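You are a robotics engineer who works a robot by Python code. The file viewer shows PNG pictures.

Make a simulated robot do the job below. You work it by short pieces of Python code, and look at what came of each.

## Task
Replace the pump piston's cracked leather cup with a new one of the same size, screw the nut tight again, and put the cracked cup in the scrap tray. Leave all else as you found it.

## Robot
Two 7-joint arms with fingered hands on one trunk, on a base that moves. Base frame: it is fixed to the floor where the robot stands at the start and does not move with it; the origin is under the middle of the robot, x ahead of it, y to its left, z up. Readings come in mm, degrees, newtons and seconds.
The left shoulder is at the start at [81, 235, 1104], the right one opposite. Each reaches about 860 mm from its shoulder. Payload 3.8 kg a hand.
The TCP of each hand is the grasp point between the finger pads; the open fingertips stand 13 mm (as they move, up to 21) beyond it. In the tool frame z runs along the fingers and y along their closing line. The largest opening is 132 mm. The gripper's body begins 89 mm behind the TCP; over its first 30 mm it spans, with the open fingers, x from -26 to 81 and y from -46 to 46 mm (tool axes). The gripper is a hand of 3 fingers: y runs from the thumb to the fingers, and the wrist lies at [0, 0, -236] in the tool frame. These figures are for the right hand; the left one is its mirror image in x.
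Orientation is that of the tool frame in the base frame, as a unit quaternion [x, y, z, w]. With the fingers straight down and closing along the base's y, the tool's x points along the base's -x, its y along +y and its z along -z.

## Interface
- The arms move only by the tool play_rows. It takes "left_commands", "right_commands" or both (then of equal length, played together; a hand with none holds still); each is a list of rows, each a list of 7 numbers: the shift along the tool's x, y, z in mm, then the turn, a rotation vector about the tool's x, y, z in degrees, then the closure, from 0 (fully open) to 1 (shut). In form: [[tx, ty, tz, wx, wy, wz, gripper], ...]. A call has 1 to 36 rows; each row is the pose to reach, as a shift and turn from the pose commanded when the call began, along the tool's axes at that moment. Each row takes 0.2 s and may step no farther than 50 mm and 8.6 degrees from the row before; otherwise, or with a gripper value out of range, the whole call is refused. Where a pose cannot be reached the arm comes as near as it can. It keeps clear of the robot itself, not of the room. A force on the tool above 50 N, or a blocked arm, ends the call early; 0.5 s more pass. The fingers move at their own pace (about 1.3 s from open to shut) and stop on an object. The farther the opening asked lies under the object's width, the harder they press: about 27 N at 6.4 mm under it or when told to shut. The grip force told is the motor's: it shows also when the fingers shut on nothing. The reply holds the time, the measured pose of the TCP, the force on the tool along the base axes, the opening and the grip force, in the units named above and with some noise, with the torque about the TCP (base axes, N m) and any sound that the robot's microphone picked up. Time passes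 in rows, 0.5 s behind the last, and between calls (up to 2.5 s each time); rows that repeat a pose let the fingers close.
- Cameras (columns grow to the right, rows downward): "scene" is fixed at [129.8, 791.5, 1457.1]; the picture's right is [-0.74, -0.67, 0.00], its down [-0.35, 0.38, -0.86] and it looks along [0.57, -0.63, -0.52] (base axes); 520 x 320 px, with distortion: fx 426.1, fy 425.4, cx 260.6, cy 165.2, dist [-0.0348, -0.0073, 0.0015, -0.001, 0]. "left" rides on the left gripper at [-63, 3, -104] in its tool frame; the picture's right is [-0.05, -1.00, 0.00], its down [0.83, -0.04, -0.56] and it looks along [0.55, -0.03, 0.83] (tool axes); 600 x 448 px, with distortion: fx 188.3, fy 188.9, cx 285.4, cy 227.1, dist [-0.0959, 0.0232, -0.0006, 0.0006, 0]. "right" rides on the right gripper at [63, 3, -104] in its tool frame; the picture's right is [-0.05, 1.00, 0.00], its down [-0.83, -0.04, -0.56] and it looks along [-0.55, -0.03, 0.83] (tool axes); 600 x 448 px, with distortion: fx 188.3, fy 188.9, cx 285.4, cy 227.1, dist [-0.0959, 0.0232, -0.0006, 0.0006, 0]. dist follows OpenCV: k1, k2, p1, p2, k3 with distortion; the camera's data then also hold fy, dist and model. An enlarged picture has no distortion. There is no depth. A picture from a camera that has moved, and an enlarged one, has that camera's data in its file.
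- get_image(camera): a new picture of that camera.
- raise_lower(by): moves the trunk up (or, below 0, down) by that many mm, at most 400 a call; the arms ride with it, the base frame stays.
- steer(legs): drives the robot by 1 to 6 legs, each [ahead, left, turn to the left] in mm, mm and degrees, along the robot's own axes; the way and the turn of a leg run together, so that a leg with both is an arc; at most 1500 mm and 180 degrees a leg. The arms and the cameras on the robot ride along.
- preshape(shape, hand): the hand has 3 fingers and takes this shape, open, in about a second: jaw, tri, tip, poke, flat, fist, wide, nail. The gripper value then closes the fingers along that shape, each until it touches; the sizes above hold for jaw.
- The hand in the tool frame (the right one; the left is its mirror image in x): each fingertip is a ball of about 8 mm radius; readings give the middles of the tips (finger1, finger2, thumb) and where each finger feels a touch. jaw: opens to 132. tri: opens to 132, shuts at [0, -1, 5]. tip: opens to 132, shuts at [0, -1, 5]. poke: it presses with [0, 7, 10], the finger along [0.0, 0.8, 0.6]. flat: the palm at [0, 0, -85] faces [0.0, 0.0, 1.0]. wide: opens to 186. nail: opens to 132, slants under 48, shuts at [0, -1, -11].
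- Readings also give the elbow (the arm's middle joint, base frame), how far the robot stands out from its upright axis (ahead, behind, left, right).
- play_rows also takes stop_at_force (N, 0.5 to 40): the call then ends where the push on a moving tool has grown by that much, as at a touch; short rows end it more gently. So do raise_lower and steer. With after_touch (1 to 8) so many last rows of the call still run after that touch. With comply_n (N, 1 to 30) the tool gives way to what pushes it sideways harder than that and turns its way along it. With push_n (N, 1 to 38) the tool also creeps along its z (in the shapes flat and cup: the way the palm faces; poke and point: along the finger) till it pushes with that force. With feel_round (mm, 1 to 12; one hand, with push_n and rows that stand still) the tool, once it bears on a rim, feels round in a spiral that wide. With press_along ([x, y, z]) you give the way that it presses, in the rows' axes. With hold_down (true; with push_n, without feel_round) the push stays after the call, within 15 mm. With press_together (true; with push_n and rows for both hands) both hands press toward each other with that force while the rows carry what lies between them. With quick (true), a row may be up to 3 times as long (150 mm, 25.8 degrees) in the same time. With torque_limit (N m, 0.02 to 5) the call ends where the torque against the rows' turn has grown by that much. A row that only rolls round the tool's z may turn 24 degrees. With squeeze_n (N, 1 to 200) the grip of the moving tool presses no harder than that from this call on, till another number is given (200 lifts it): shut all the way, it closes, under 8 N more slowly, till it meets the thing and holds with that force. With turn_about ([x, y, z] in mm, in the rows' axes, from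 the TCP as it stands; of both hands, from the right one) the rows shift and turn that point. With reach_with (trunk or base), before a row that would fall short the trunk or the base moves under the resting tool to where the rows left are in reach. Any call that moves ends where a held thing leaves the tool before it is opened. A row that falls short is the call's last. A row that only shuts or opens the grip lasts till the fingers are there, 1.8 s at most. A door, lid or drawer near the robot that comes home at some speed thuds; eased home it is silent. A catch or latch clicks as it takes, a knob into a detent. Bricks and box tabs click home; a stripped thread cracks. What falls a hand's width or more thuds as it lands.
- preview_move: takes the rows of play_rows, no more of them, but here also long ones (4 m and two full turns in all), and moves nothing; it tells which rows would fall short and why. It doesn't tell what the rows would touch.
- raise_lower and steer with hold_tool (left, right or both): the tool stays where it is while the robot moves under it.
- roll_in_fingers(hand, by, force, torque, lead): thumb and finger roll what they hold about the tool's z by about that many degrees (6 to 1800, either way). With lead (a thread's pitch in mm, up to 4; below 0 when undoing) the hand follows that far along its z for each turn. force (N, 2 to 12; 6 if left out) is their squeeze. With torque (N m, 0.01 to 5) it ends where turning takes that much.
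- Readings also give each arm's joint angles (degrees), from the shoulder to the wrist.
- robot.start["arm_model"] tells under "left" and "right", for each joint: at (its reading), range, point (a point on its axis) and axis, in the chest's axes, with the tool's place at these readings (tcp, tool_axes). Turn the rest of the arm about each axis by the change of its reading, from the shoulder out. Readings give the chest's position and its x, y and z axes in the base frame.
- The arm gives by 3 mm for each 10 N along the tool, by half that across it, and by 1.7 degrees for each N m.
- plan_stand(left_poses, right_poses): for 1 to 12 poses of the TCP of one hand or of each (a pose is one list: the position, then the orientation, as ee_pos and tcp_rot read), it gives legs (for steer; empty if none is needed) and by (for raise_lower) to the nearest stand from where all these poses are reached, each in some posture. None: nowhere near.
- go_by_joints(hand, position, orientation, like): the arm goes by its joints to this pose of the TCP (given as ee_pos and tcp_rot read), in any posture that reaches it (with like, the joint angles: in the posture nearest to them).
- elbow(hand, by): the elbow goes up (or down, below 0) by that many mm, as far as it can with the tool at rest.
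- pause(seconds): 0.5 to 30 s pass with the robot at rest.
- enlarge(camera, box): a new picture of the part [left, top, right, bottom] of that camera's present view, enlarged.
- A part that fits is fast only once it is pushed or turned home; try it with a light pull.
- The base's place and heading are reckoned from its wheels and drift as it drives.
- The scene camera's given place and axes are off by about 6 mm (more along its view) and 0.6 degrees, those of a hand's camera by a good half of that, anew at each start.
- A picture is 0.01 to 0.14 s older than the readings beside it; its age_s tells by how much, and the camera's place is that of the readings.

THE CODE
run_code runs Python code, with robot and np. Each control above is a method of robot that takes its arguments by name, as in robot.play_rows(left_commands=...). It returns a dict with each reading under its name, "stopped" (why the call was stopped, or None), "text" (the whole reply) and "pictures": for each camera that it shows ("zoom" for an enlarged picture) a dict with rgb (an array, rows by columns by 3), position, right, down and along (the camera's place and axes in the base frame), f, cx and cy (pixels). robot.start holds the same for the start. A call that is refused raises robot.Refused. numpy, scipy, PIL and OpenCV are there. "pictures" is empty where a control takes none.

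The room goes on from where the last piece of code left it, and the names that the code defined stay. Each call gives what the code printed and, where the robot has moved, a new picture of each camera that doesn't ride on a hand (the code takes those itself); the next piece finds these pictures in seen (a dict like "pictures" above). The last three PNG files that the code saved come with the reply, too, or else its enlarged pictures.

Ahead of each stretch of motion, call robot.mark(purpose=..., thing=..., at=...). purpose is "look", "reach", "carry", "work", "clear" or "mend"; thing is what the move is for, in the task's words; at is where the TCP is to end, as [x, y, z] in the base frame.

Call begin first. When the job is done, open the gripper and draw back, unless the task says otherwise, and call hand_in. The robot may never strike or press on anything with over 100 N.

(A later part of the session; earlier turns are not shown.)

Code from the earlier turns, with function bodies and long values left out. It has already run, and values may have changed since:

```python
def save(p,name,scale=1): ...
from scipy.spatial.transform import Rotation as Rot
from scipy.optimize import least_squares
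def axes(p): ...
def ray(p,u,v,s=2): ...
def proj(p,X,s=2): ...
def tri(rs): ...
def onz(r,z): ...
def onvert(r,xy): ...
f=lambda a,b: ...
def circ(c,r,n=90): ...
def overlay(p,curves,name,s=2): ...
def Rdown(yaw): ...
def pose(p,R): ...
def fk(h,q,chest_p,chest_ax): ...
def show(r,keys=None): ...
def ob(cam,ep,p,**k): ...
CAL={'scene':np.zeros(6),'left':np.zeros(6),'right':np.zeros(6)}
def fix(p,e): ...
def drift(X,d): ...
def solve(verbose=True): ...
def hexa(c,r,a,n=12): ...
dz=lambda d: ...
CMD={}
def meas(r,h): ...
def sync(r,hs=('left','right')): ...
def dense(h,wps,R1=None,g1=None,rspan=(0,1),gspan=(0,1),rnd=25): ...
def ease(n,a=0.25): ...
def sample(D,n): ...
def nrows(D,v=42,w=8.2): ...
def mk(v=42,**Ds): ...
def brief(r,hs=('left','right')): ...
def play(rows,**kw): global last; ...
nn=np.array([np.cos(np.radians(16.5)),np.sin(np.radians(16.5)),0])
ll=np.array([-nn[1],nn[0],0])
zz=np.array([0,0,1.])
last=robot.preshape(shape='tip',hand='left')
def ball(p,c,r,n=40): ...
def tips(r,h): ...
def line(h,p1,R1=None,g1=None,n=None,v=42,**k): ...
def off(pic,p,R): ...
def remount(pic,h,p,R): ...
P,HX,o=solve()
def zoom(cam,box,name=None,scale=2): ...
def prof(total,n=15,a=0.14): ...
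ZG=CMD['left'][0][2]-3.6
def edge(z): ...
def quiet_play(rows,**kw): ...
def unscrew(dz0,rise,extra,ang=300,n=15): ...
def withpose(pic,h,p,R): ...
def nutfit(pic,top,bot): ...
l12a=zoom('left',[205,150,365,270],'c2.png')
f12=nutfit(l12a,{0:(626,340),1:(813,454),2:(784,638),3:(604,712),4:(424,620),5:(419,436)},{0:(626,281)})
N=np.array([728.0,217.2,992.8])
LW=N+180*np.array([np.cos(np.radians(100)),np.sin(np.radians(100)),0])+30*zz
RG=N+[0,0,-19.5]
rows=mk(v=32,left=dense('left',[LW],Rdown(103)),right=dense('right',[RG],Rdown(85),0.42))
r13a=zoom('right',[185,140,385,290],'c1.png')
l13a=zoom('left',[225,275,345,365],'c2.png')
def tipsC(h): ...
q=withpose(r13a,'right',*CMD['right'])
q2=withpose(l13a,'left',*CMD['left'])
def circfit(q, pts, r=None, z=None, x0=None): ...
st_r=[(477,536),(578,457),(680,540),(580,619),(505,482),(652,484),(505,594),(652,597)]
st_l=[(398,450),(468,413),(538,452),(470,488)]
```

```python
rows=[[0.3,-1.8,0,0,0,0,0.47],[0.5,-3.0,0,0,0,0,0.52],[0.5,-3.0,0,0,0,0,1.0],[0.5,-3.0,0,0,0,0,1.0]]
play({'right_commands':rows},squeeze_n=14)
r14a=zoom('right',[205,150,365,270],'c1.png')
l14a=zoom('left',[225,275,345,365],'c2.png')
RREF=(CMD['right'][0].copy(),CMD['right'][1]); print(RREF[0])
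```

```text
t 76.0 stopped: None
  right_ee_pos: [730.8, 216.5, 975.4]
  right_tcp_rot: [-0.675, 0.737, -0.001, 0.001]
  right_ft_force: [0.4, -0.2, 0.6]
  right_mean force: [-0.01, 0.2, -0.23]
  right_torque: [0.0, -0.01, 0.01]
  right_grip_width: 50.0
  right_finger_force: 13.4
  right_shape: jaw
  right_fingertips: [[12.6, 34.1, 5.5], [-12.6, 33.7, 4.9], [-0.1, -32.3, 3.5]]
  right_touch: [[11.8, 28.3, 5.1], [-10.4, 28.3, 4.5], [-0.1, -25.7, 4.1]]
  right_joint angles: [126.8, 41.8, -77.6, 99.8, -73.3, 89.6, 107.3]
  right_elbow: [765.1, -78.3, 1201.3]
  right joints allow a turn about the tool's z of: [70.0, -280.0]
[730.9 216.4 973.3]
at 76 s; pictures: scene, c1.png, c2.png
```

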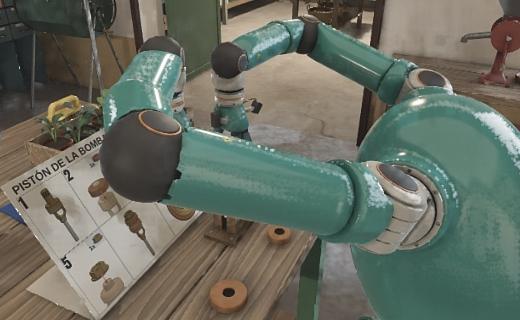

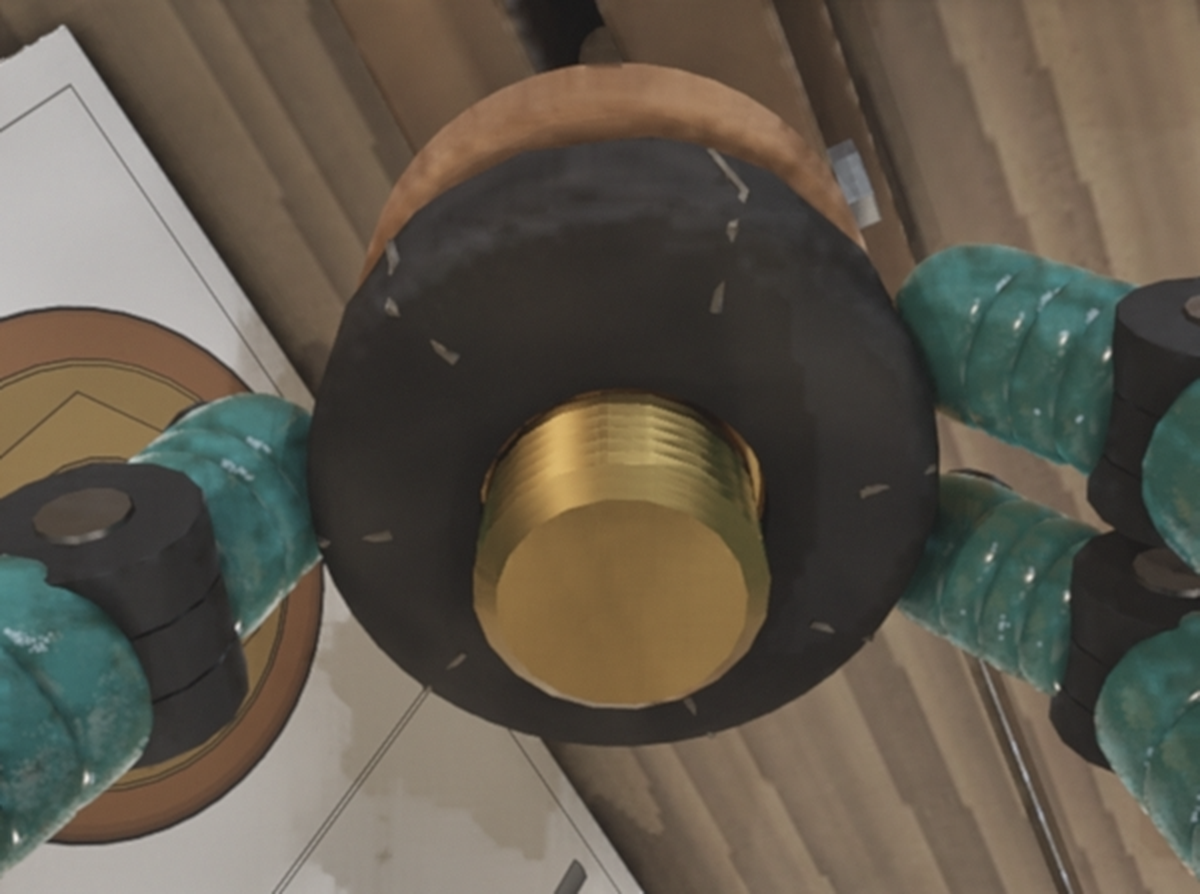

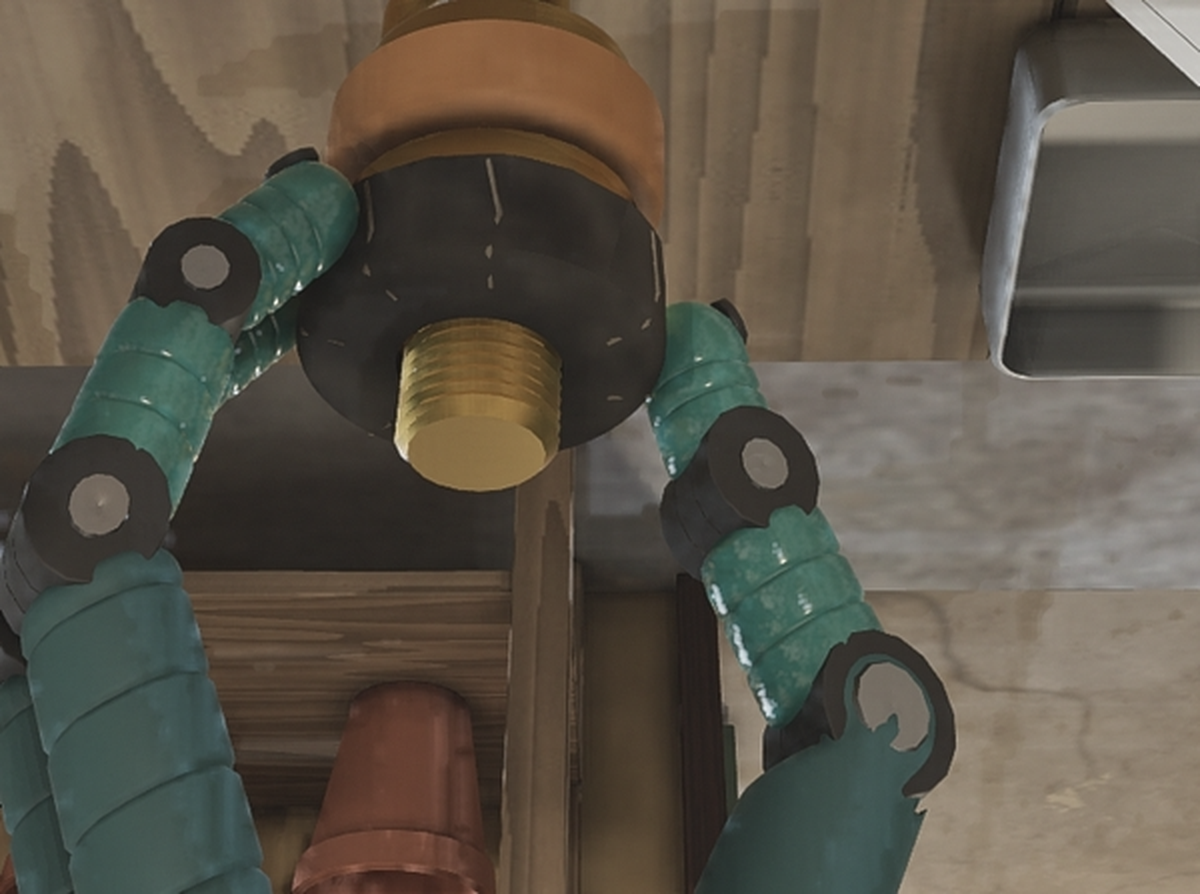

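```python
TR=np.array([984.6,98.7,0])-3*nn
robot.mark(purpose='carry',thing='cracked leather cup to the scrap tray',at=[981,98,815])
rows=[[0,0,-d,0,0,0,1.0] for d in (2,6,11,16,21,26,31,36,41)]
play({'right_commands':rows},stop_at_force=12)
r15a=zoom('right',[205,150,365,270],'c1.png')
l15a=zoom('left',[225,275,345,365],'c2.png')
rows=mk(v=40,right=dense('right',[N+70*nn-110*ll+25*zz,TR+[0,0,900],TR+[0,0,845]],Rdown(106.5),rspan=(0,.7),rnd=50))
print(len(rows['right_commands']),robot.preview_move(**rows)['text'])
```

```text
t 78.3 stopped: None
  right_ee_pos: [731.3, 217.3, 1013.8]
  right_tcp_rot: [-0.675, 0.737, -0.001, 0.001]
  right_ft_force: [0.5, -0.2, -0.2]
  right_torque: [0.03, 0.0, -0.01]
  right_grip_width: 50.0
  right_finger_force: 14.0
  right_shape: jaw
  right_fingertips: [[12.6, 34.1, 5.5], [-12.6, 33.7, 4.9], [-0.1, -32.3, 3.5]]
  right_touch: [[10.9, 29.6, 4.5], [-10.3, 29.0, 5.4], [0.7, -25.5, 3.8]]
  right_joint angles: [130.1, 42.1, -75.3, 96.9, -69.8, 93.5, 106.0]
  right_elbow: [757.5, -79.0, 1223.8]
  right joints allow a turn about the tool's z of: [70.0, -280.0]
13 every row is in reach
right fingertips at the last pose, as now bent (base frame): [[952.0, 77.0, 840.0], [945.0, 100.0, 840.0], [1012.0, 107.0, 841.0]]
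at 78 s; pictures: scene, c1.png, c2.png
```

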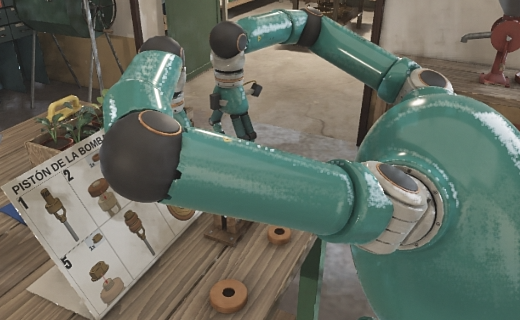

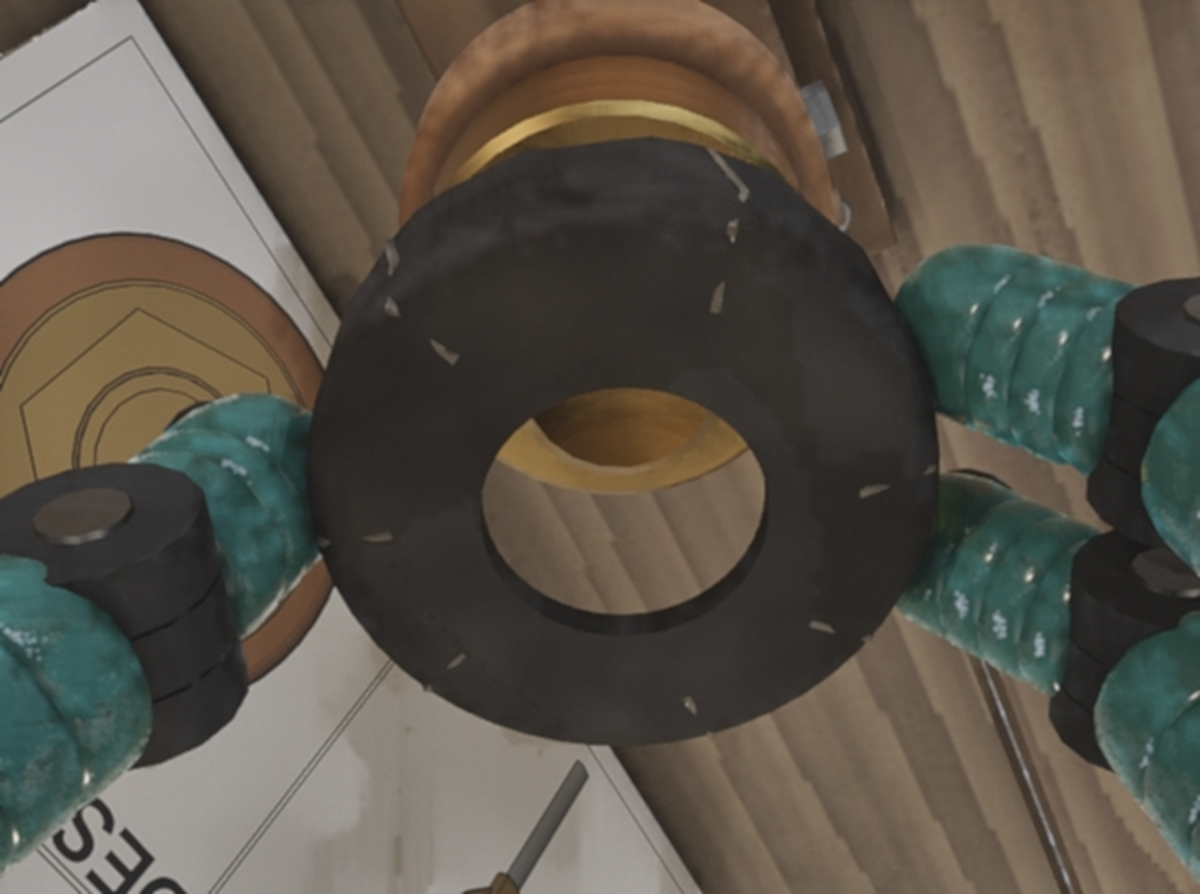

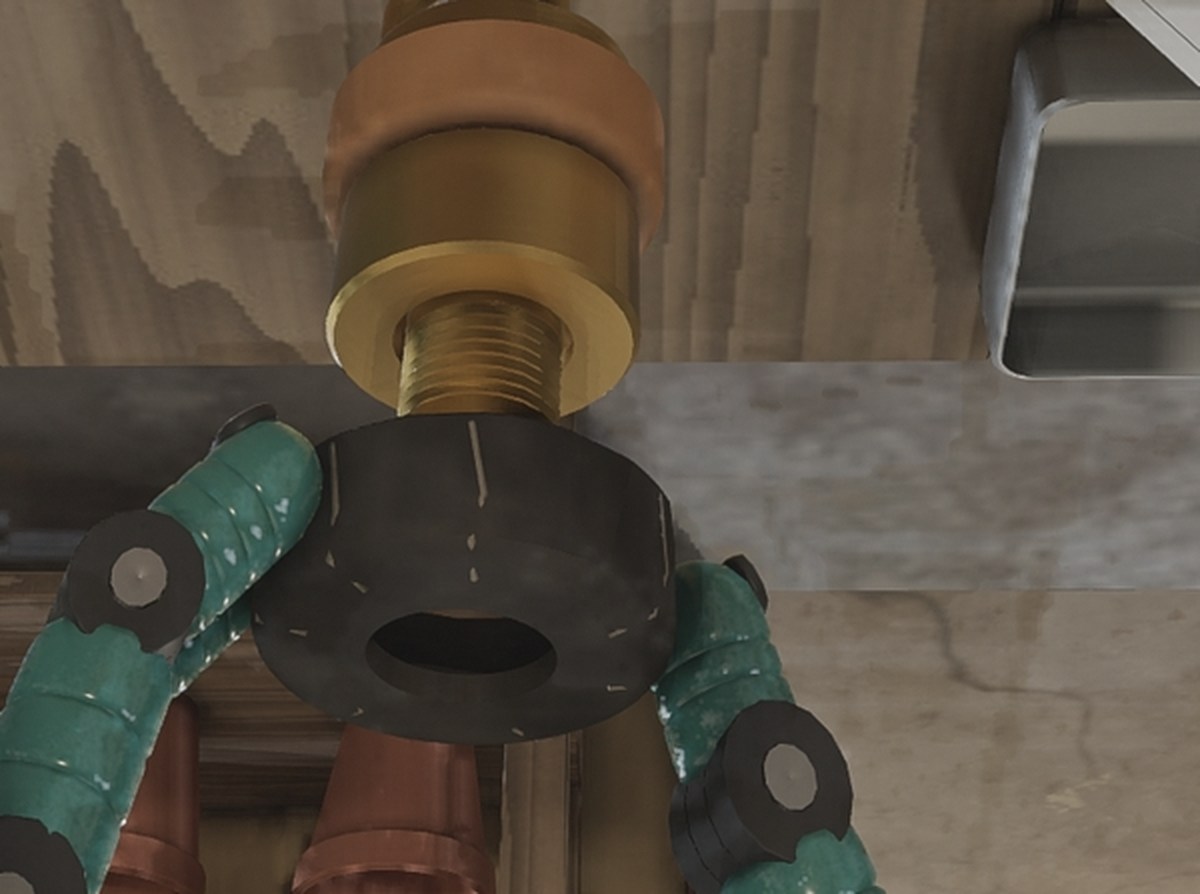

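```python
play(rows)
R16=remount(robot.get_image(camera='right')['pictures']['right'],'right',*CMD['right']); 
q=fix(R16,CAL['right'])
rect=lambda c:np.concatenate([np.linspace(c[i],c[(i+1)%4],30) for i in range(4)])
TC=np.array([[927,14.2,826],[889.9,135.9,826],[1041.3,182.6,826],[1080.1,61.8,826]])
overlay(q,[rect(TC)],'c1.png')
L16=remount(robot.get_image(camera='left')['pictures']['left'],'left',*CMD['left']); save(L16,'c2.png',2)
```

```text
t 81.3 stopped: None
  right_ee_pos: [981.7, 98.9, 844.4]
  right_tcp_rot: [0.801, -0.599, -0.001, 0.002]
  right_ft_force: [-1.2, -0.4, 0.4]
  right_torque: [-0.01, -0.02, 0.01]
  right_grip_width: 49.8
  right_finger_force: 13.4
  right_shape: jaw
  right_fingertips: [[12.6, 34.1, 5.5], [-12.6, 33.7, 4.9], [-0.1, -32.3, 3.5]]
  right_touch: [[9.4, 28.2, 4.9], [-10.2, 29.7, 5.5], [-0.1, -26.1, 4.4]]
  right_joint angles: [107.6, 45.3, -80.1, 59.3, -85.3, 84.3, 37.3]
  right_elbow: [781.5, -125.5, 1109.6]
  right joints allow a turn about the tool's z of: [130.0, -210.0]
at 81 s; pictures: scene, c1.png, c2.png
```

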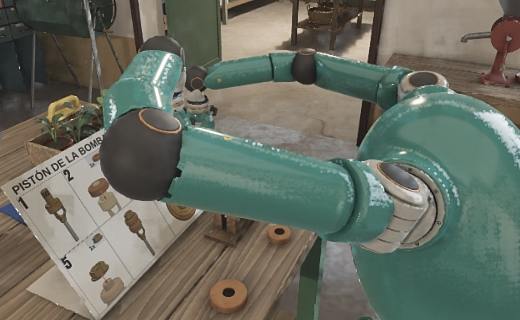

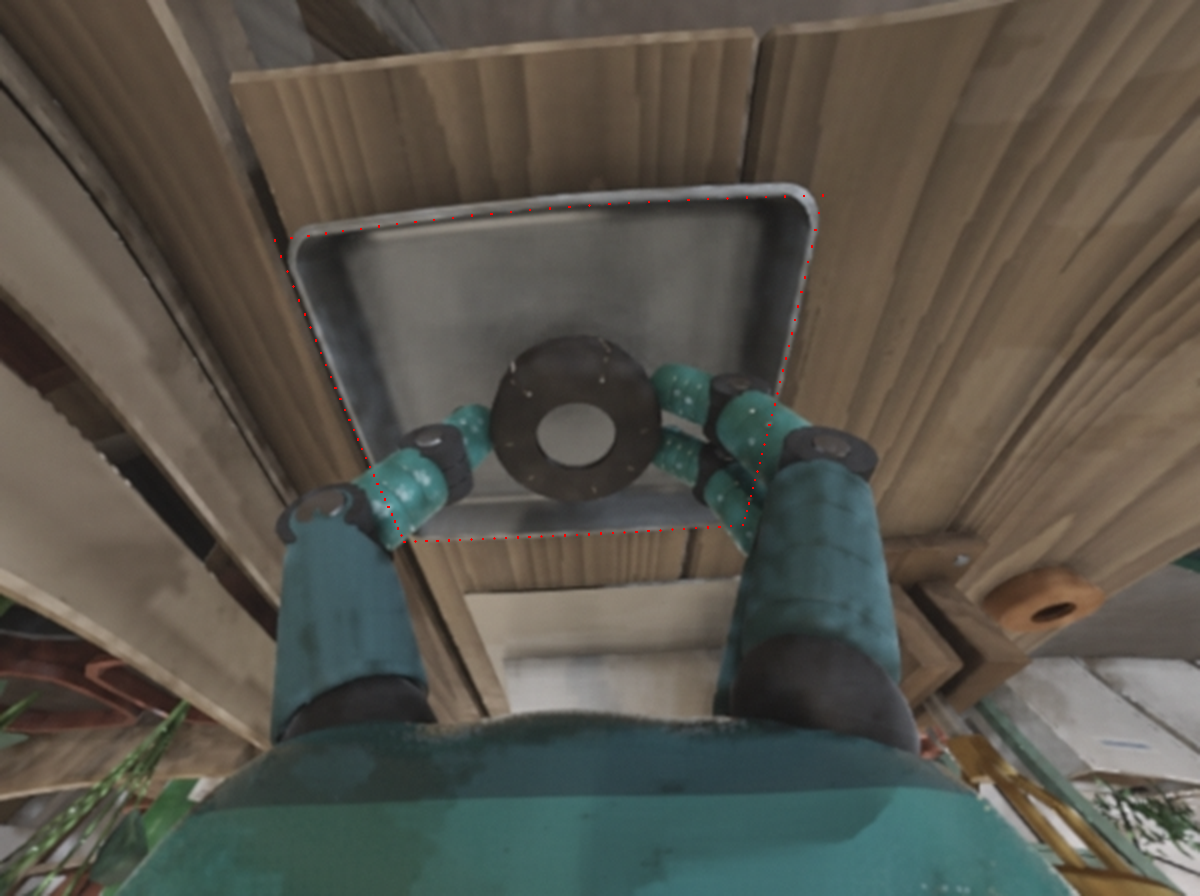

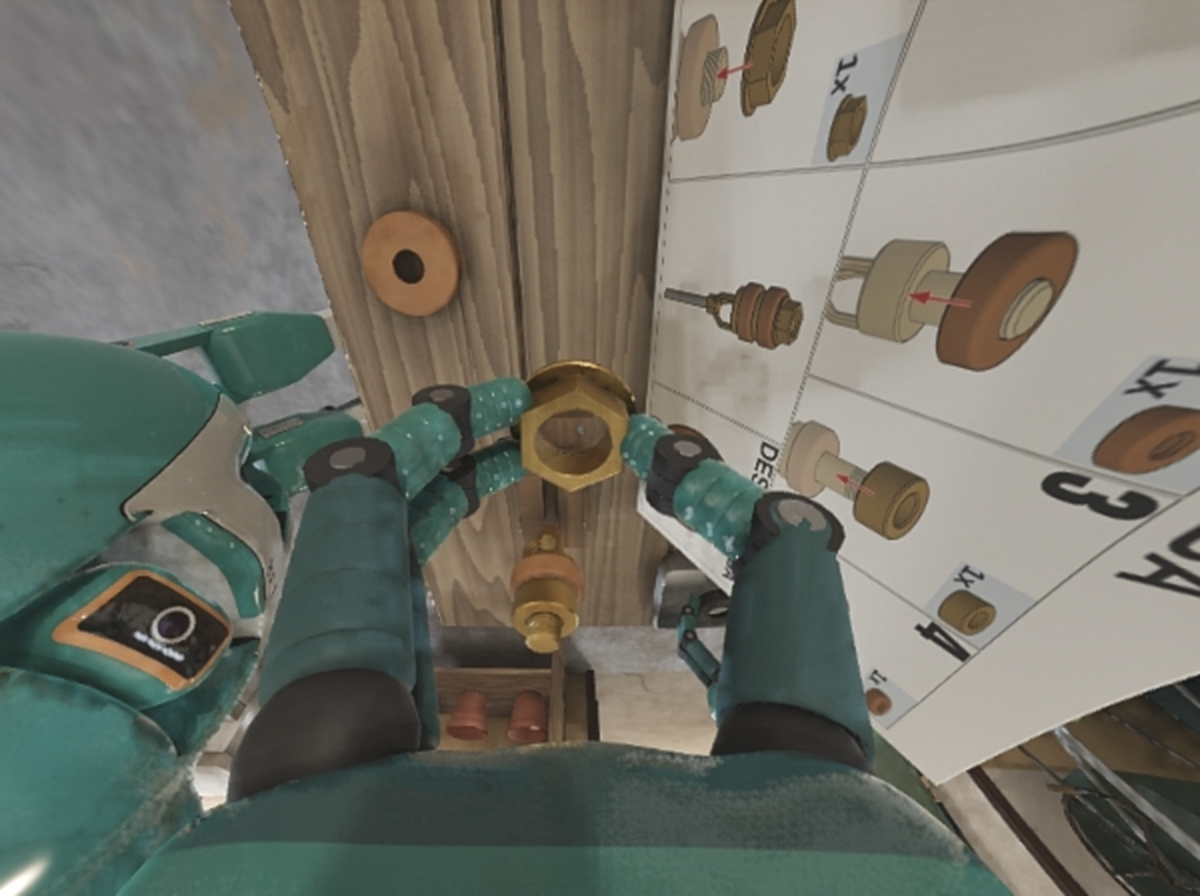

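```python
rows=[[0,0,d,0,0,0,1.0] for d in (5,10,15,20,24,27,29,31,33,35)]
play({'right_commands':rows},stop_at_force=2.5)
r17a=zoom('right',[165,120,405,300],'c1.png')
```

```text
t 83.4 stopped: stopped in row 8 (right hand): the force on the tool changed by as much as was asked; the commanded pose now lies on the row's line, as far along as the tool got
  right_ee_pos: [982.4, 99.5, 818.2]
  right_tcp_rot: [0.801, -0.599, -0.001, 0.002]
  right_ft_force: [0.2, -1.0, 0.1]
  right_torque: [-0.01, 0.04, 0.02]
  right_grip_width: 49.8
  right_finger_force: 14.1
  right_shape: jaw
  right_fingertips: [[12.6, 34.1, 5.5], [-12.6, 33.7, 4.9], [-0.1, -32.3, 3.5]]
  right_touch: [[10.9, 28.8, 5.7], [-9.9, 29.1, 5.9], [-0.2, -26.0, 3.6]]
  right_joint angles: [105.5, 43.9, -80.6, 58.1, -86.2, 82.0, 37.0]
  right_elbow: [783.8, -117.8, 1095.5]
  right joints allow a turn about the tool's z of: [130.0, -200.0]
  stopped in row 8 (right hand): the force on the tool changed by as much as was asked; the commanded pose now lies on the row's line, as far along as the tool got
at 83 s; pictures: scene, c1.png
```

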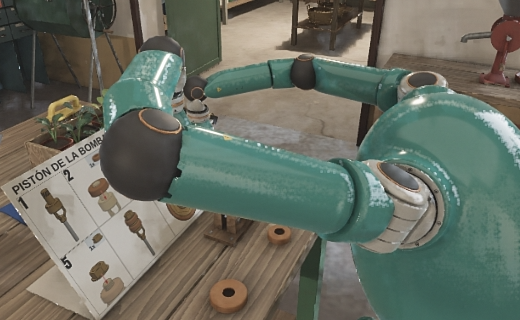

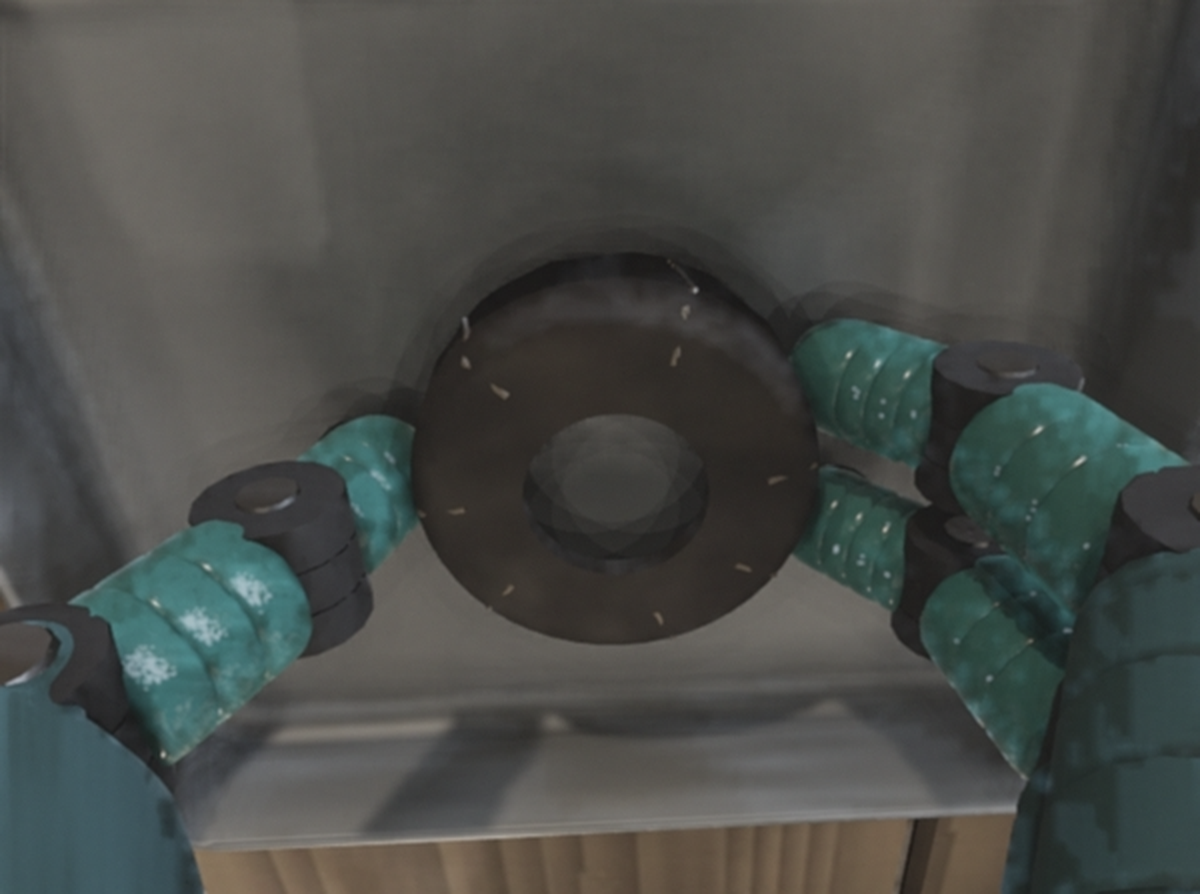

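```python
CMD['right']=(np.array([TR[0],TR[1],817.6]),Rdown(106.5))
robot.mark(purpose='clear',thing='cracked leather cup',at=[981,98,865])
rows=[[0,0,0,0,0,0,0.53],[0,0,-8,0,0,0,0.53],[0,0,-26,0,0,0,0.53],[0,0,-48,0,0,0,0.53]]
play({'right_commands':rows})
r18a=zoom('right',[165,100,405,280],'c3.png')
Sg=P['S'].copy(); Sg[2]=0
Sg=Sg+np.array([2.9,-0.8,0])   # same hand offset as at the piston
W=lambda n,l,z:np.array([N[0],N[1],0])+n*nn+l*ll+[0,0,z]
rows=mk(v=45,right=dense('right',[W(120,-180,895),W(-95,-150,890),Sg+[0,0,862],Sg+[0,0,821]],Rdown(85),0.42,rspan=(0.1,.8),gspan=(0.15,.6),rnd=35))
D=np.array(rows['right_commands']); X=CMD['right'][0]+CMD['right'][1].apply(D[:,:3]); print(np.c_[(X-N)@nn,(X-N)@ll,X[:,2]])
print(robot.preview_move(**rows)['text'])
```

```text
t 85.3 stopped: None
  right_ee_pos: [982.0, 97.2, 865.9]
  right_tcp_rot: [0.801, -0.599, 0.0, 0.001]
  right_ft_force: [-0.6, 0.2, 0.8]
  right_torque: [-0.02, 0.05, 0.04]
  right_grip_width: 61.4
  right_finger_force: 0.1
  right_shape: jaw
  right_fingertips: [[12.6, 39.6, 4.1], [-12.2, 38.7, 5.1], [0.2, -39.6, 4.5]]
  right_joint angles: [109.2, 46.0, -79.3, 59.6, -84.8, 86.3, 37.4]
  right_elbow: [783.9, -125.6, 1120.5]
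  right joints allow a turn about the tool's z of: [130.0, -210.0]
[[ 203.8 -186.1  867.4]
 [ 186.9 -184.9  873. ]
 [ 158.8 -182.8  882.2]
 [ 119.5 -179.4  892. ]
 [  75.9 -173.8  894. ]
 [  31.9 -167.7  893. ]
 [ -12.1 -161.6  891.9]
 [ -56.1 -155.4  890.9]
 [ -90.3 -139.5  887.9]
 [-102.4 -101.8  880.6]
 [-109.1  -58.7  872.1]
 [-114.7  -22.5  861.2]
 [-116.7   -9.2  842.8]
 [-117.1   -6.9  826.9]
 [-117.1   -6.9  821. ]]
every row is in reach
right fingertips at the last pose, as now bent (base frame): [[577.0, 169.0, 817.0], [579.0, 193.0, 817.0], [657.0, 174.0, 818.0]]
at 85 s; pictures: scene, c3.png
```

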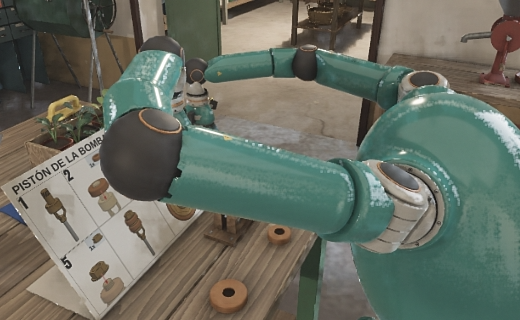

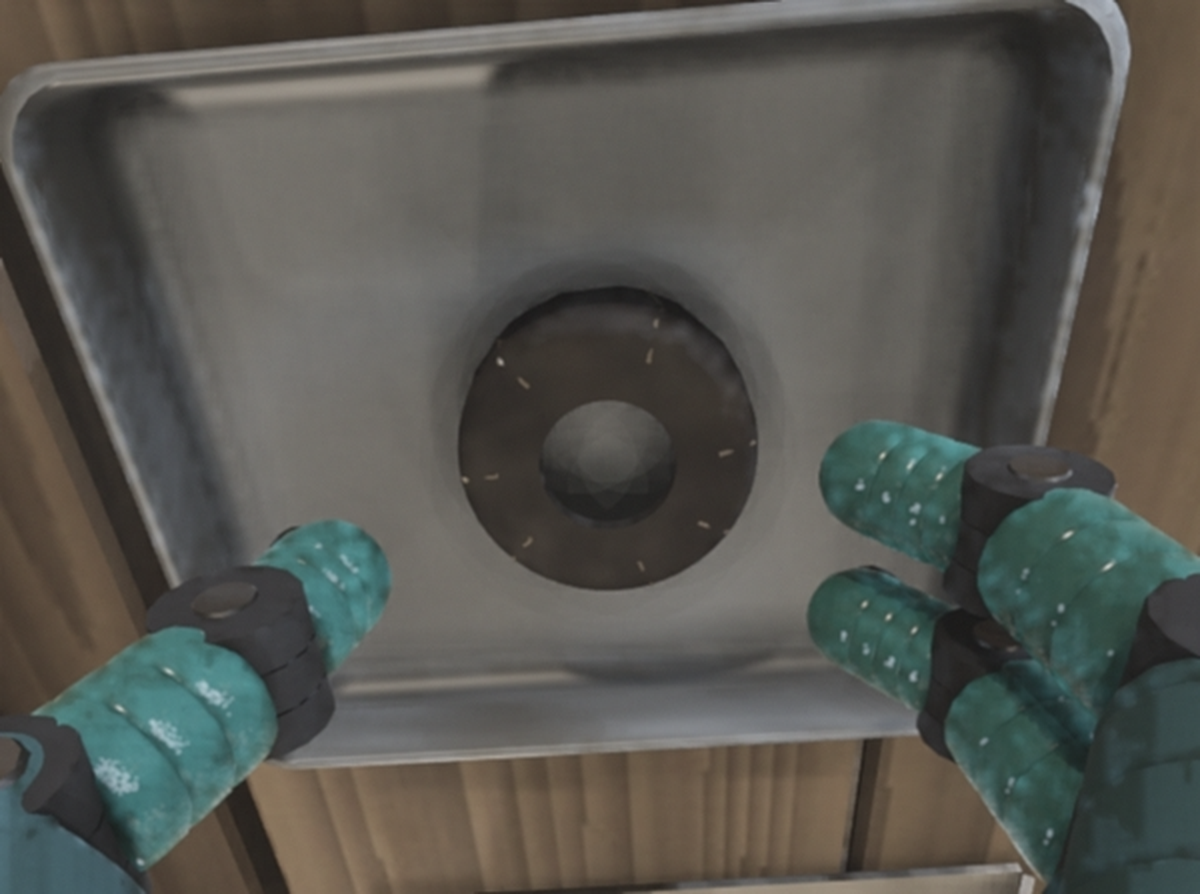

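```python
robot.mark(purpose='reach',thing='new leather cup of the same size',at=[617.7,177.4,817])
play(rows)
r19a=zoom('right',[185,140,385,290],'c1.png')
S19=robot.enlarge(camera='scene',box=[240,205,320,255])['pictures']['zoom']; save(S19,'c2.png',2)
```

```text
t 88.7 stopped: None
  right_ee_pos: [618.7, 177.8, 821.5]
  right_tcp_rot: [-0.677, 0.736, -0.001, -0.002]
  right_ft_force: [1.2, 0.1, 0.3]
  right_torque: [-0.03, 0.02, -0.03]
  right_grip_width: 75.8
  right_finger_force: 0.1
  right_shape: jaw
  right_fingertips: [[11.5, 45.8, 4.2], [-11.1, 46.2, 4.7], [0.2, -46.5, 4.1]]
  right_joint angles: [111.0, 36.0, -84.1, 124.2, -94.6, 81.1, 133.7]
  right_elbow: [780.1, -69.3, 1108.6]
  right joints allow a turn about the tool's z of: [40.0, -300.0]
at 89 s; pictures: scene, c1.png, c2.png
```

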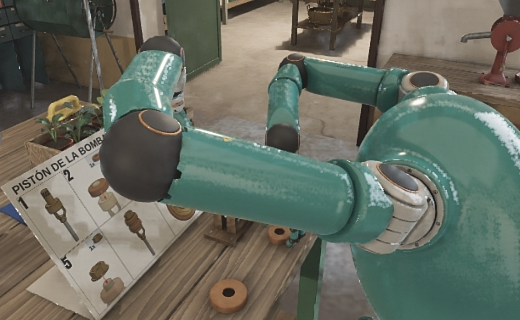

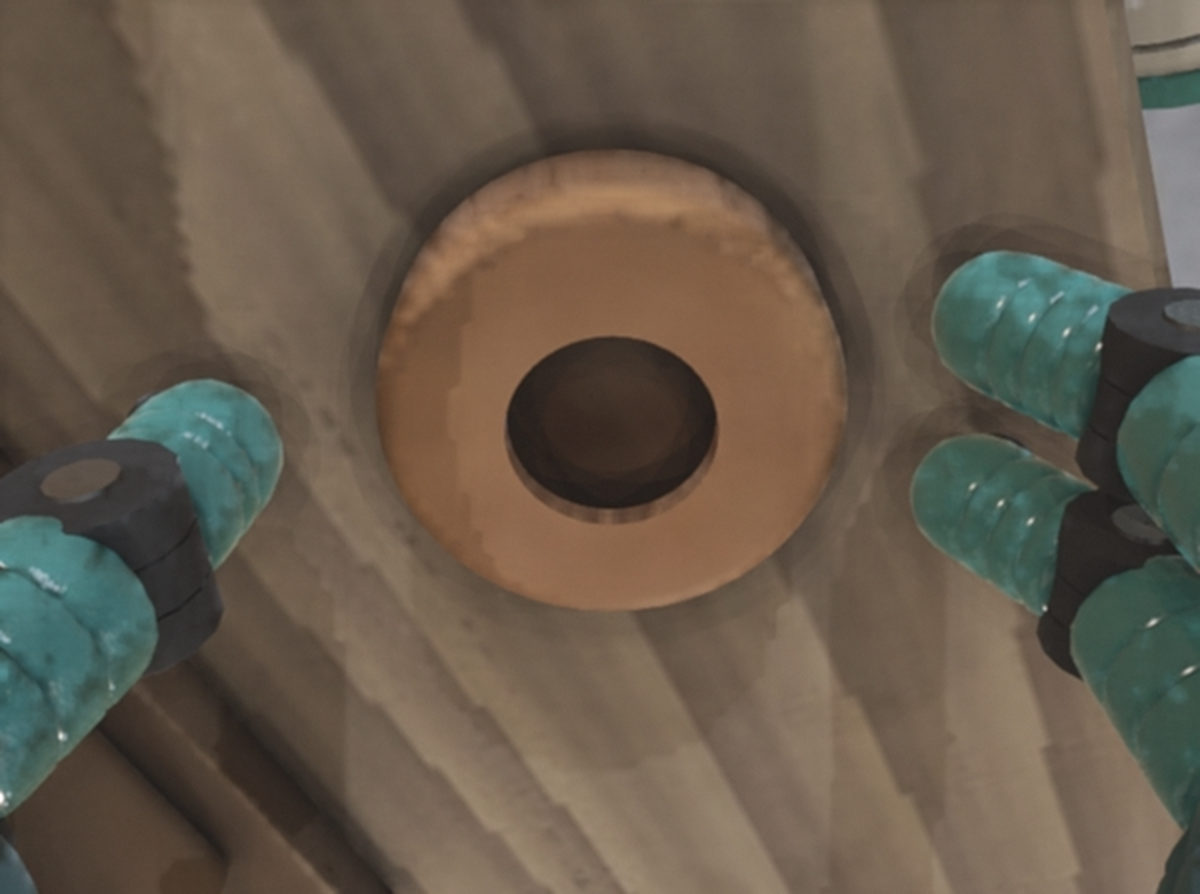

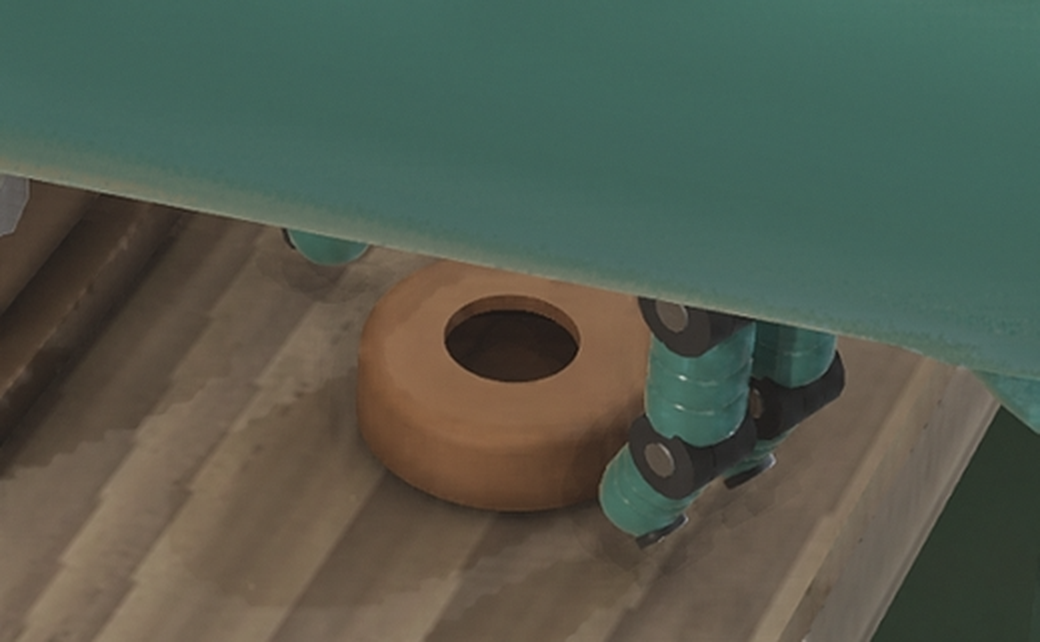

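```python
def toolq(pic,h='right'): return withpose(pic,h,np.zeros(3),Rot.identity())
def ellfit(q,ext,r=None,z=None):
    # ext: left,right,top,bottom extents of a circle square to the tool's z
    def res(x):
        c=[x[0],x[1],x[2] if z is None else z]; rr=r if z is None else x[2]
        uv=proj(q,circ(c,rr,360)); return [uv[:,0].min()-ext[0],uv[:,0].max()-ext[1],uv[:,1].min()-ext[2],uv[:,1].max()-ext[3]]
    o=least_squares(res,[0,0,0 if z is None else 12]); return o.x.round(2),o.fun.round(1)
with np.printoptions(precision=2):
    print('old hole',ellfit(toolq(r15a),(481,768,387,635),r=12.8))
    print('new hole',ellfit(toolq(r19a),(505,718,335,523),r=12.8))
    for pic,lr,zt in ((r15a,(308,939),None),(r19a,(376,847),None)):
        pass
qo=toolq(r15a); qn=toolq(r19a)
co=ellfit(qo,(481,768,387,635),r=12.8)[0]; cn=ellfit(qn,(505,718,335,523),r=12.8)[0]
for q,c,lr in ((qo,co,(308,939)),(qn,cn,(376,847))):
    uv=proj(q,circ(c+[0,0,4],28,360)); print('outer diameter',56*(lr[1]-lr[0])/(uv[:,0].max()-uv[:,0].min()))
print(cn-co)
```

```text
old hole (array([-0.69,  3.19,  0.56]), array([-0.6,  0.6,  0.7, -0.7]))
new hole (array([-0.72,  2.34,  9.96]), array([-0.3,  0.3,  0.4, -0.4]))
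outer diameter 57.23007479022303
outer diameter 57.56965670026897
[-0.  -0.9  9.4]
at 89 s; pictures: none, as the robot has not moved
```

```python
rows=[[0,-0.3,2.5,0,0,0,0.45],[0,-0.6,5,0,0,0,0.48],[0,-0.8,6.8,0,0,0,0.50],[0,-0.8,8,0,0,0,0.51]]
play({'right_commands':rows},stop_at_force=3)
if not last['stopped']:
    play({'right_commands':[[0,0,0,0,0,0,1.0],[0,0,0,0,0,0,1.0]]},squeeze_n=14)
r20a=zoom('right',[205,150,365,270],'c1.png')
```

```text
t 90.3 stopped: stopped in row 4 (right hand): the force on the tool changed by as much as was asked; the commanded pose now lies on the row's line, as far along as the tool got
  right_ee_pos: [617.2, 176.9, 814.1]
  right_tcp_rot: [-0.677, 0.736, 0.0, -0.002]
  right_ft_force: [-0.1, -0.6, -0.1]
  right_torque: [0.01, -0.03, 0.0]
  right_grip_width: 64.6
  right_finger_force: 0.0
  right_shape: jaw
  right_fingertips: [[11.6, 40.7, 5.3], [-12.9, 40.8, 5.3], [0.0, -41.3, 3.6]]
  right_joint angles: [110.3, 35.9, -84.7, 123.9, -95.7, 80.8, 133.6]
  right_elbow: [776.6, -70.3, 1101.8]
  right joints allow a turn about the tool's z of: [40.0, -300.0]
  stopped in row 4 (right hand): the force on the tool changed by as much as was asked; the commanded pose now lies on the row's line, as far along as the tool got
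at 90 s; pictures: scene, c1.png
```

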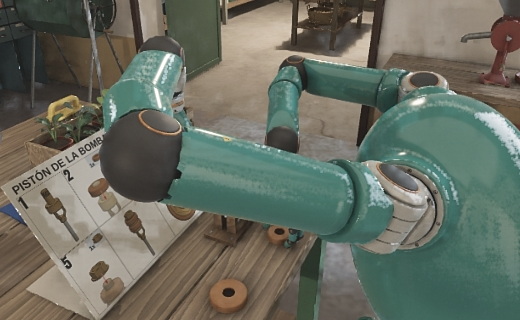

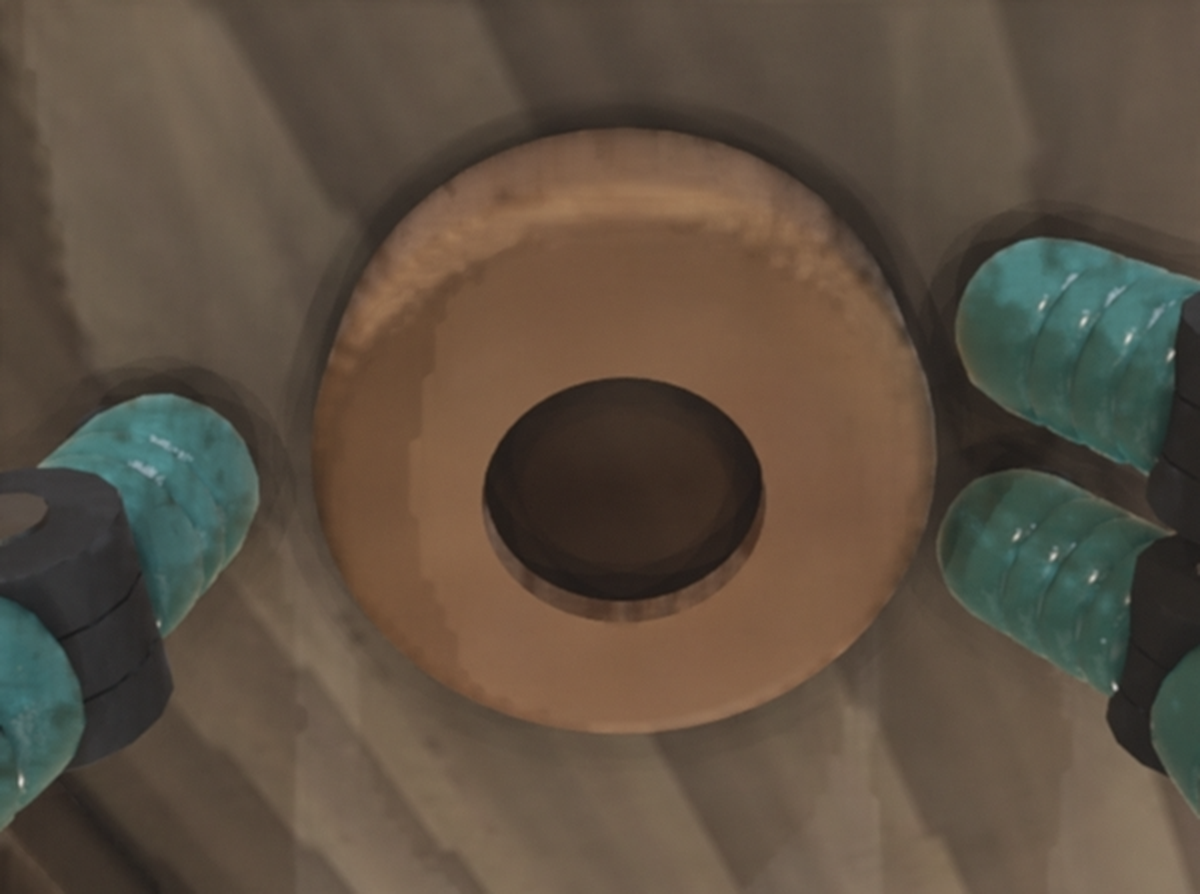

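```python
CMD['right']=(np.array([618.5,177.3,814.0]),Rdown(85))
play({'right_commands':[[0,0,-0.7,0,0,0,0.53],[0,0,-0.7,0,0,0,1.0],[0,0,-0.7,0,0,0,1.0]]},squeeze_n=14)
r21a=zoom('right',[205,150,365,270],'c1.png')
HOV=RREF[0]+[0,0,41]
rows=mk(v=38,right=dense('right',[np.r_[CMD['right'][0][:2],975],W(-70,-4,1024),HOV+[0,0,2]],Rdown(85),rnd=30))
D=np.array(rows['right_commands']); X=CMD['right'][0]+CMD['right'][1].apply(D[:,:3]); print(np.c_[(X-N)@nn,(X-N)@ll,X[:,2]])
print(robot.preview_move(**rows)['text'])
```

```text
t 91.5 stopped: None
  right_ee_pos: [617.1, 177.0, 814.0]
  right_tcp_rot: [-0.677, 0.736, -0.001, -0.001]
  right_ft_force: [0.5, 0.3, -0.4]
  right_mean force: [-0.11, 0.13, 0.16]
  right_torque: [-0.04, -0.01, 0.01]
  right_grip_width: 50.6
  right_finger_force: 13.6
  right_shape: jaw
  right_fingertips: [[12.2, 32.7, 4.4], [-12.1, 33.3, 5.5], [0.1, -32.8, 4.2]]
  right_touch: [[9.4, 27.7, 5.2], [-9.1, 27.7, 5.0], [-1.3, -26.8, 4.6]]
  right_joint angles: [110.3, 35.8, -84.7, 124.0, -95.7, 80.8, 133.6]
  right_elbow: [779.6, -67.4, 1102.1]
  right joints allow a turn about the tool's z of: [40.0, -300.0]
[[-116.3   -7.2  821.3]
 [-116.3   -7.2  841.2]
 [-116.3   -7.2  874. ]
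 [-116.3   -7.2  910.4]
 [-116.3   -7.2  946.9]
 [-107.9   -6.6  980. ]
 [ -85.4   -5.1 1007.2]
 [ -55.6   -3.6 1020.8]
 [ -23.8   -2.4 1019.1]
 [  -4.    -1.8 1017. ]
 [   2.6   -1.6 1016.3]]
every row is in reach
right fingertips at the last pose, as now bent (base frame): [[696.0, 208.0, 1012.0], [699.0, 232.0, 1012.0], [763.0, 214.0, 1013.0]]
at 92 s; pictures: scene, c1.png
```

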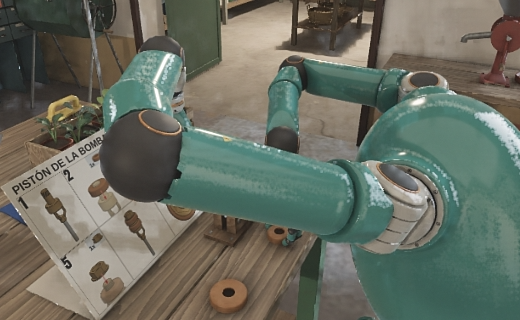

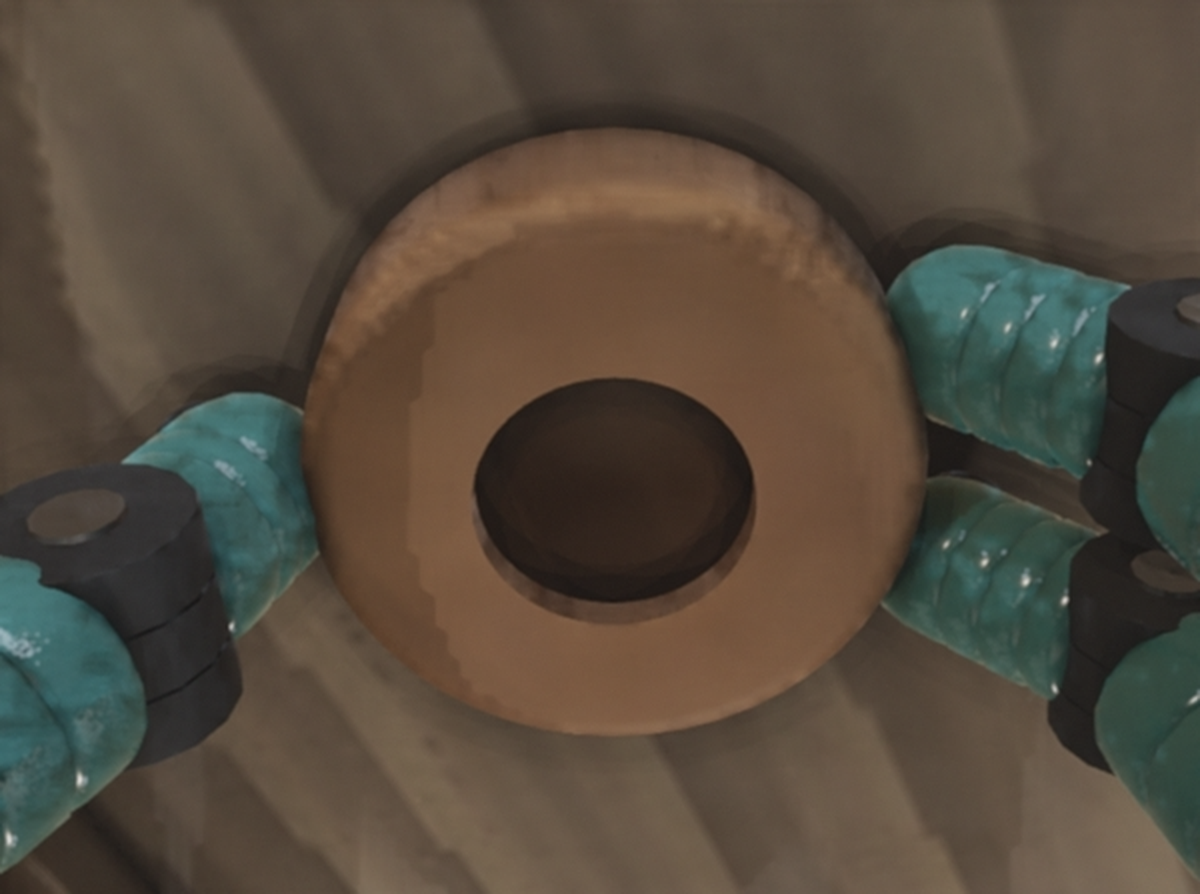

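```python
robot.mark(purpose='carry',thing='new leather cup onto the piston',at=[731,216,975])
play(rows)
r22a=zoom('right',[205,150,365,270],'c1.png')
l22a=zoom('left',[225,275,345,365],'c2.png')
```

```text
t 94.1 stopped: None
  right_ee_pos: [731.7, 218.4, 1016.7]
  right_tcp_rot: [-0.675, 0.738, -0.002, -0.001]
  right_ft_force: [0.6, 0.4, -0.7]
  right_torque: [0.01, 0.01, 0.03]
  right_grip_width: 50.4
  right_finger_force: 13.8
  right_shape: jaw
  right_fingertips: [[12.2, 32.7, 4.4], [-12.1, 33.3, 5.5], [0.1, -32.8, 4.2]]
  right_touch: [[10.1, 28.1, 4.9], [-9.3, 28.5, 5.2], [-0.6, -27.5, 2.3]]
  right_joint angles: [125.4, 40.5, -69.2, 96.3, -73.4, 98.0, 107.3]
  right_elbow: [764.5, -75.0, 1204.0]
  right joints allow a turn about the tool's z of: [70.0, -280.0]
at 94 s; pictures: scene, c1.png, c2.png
```

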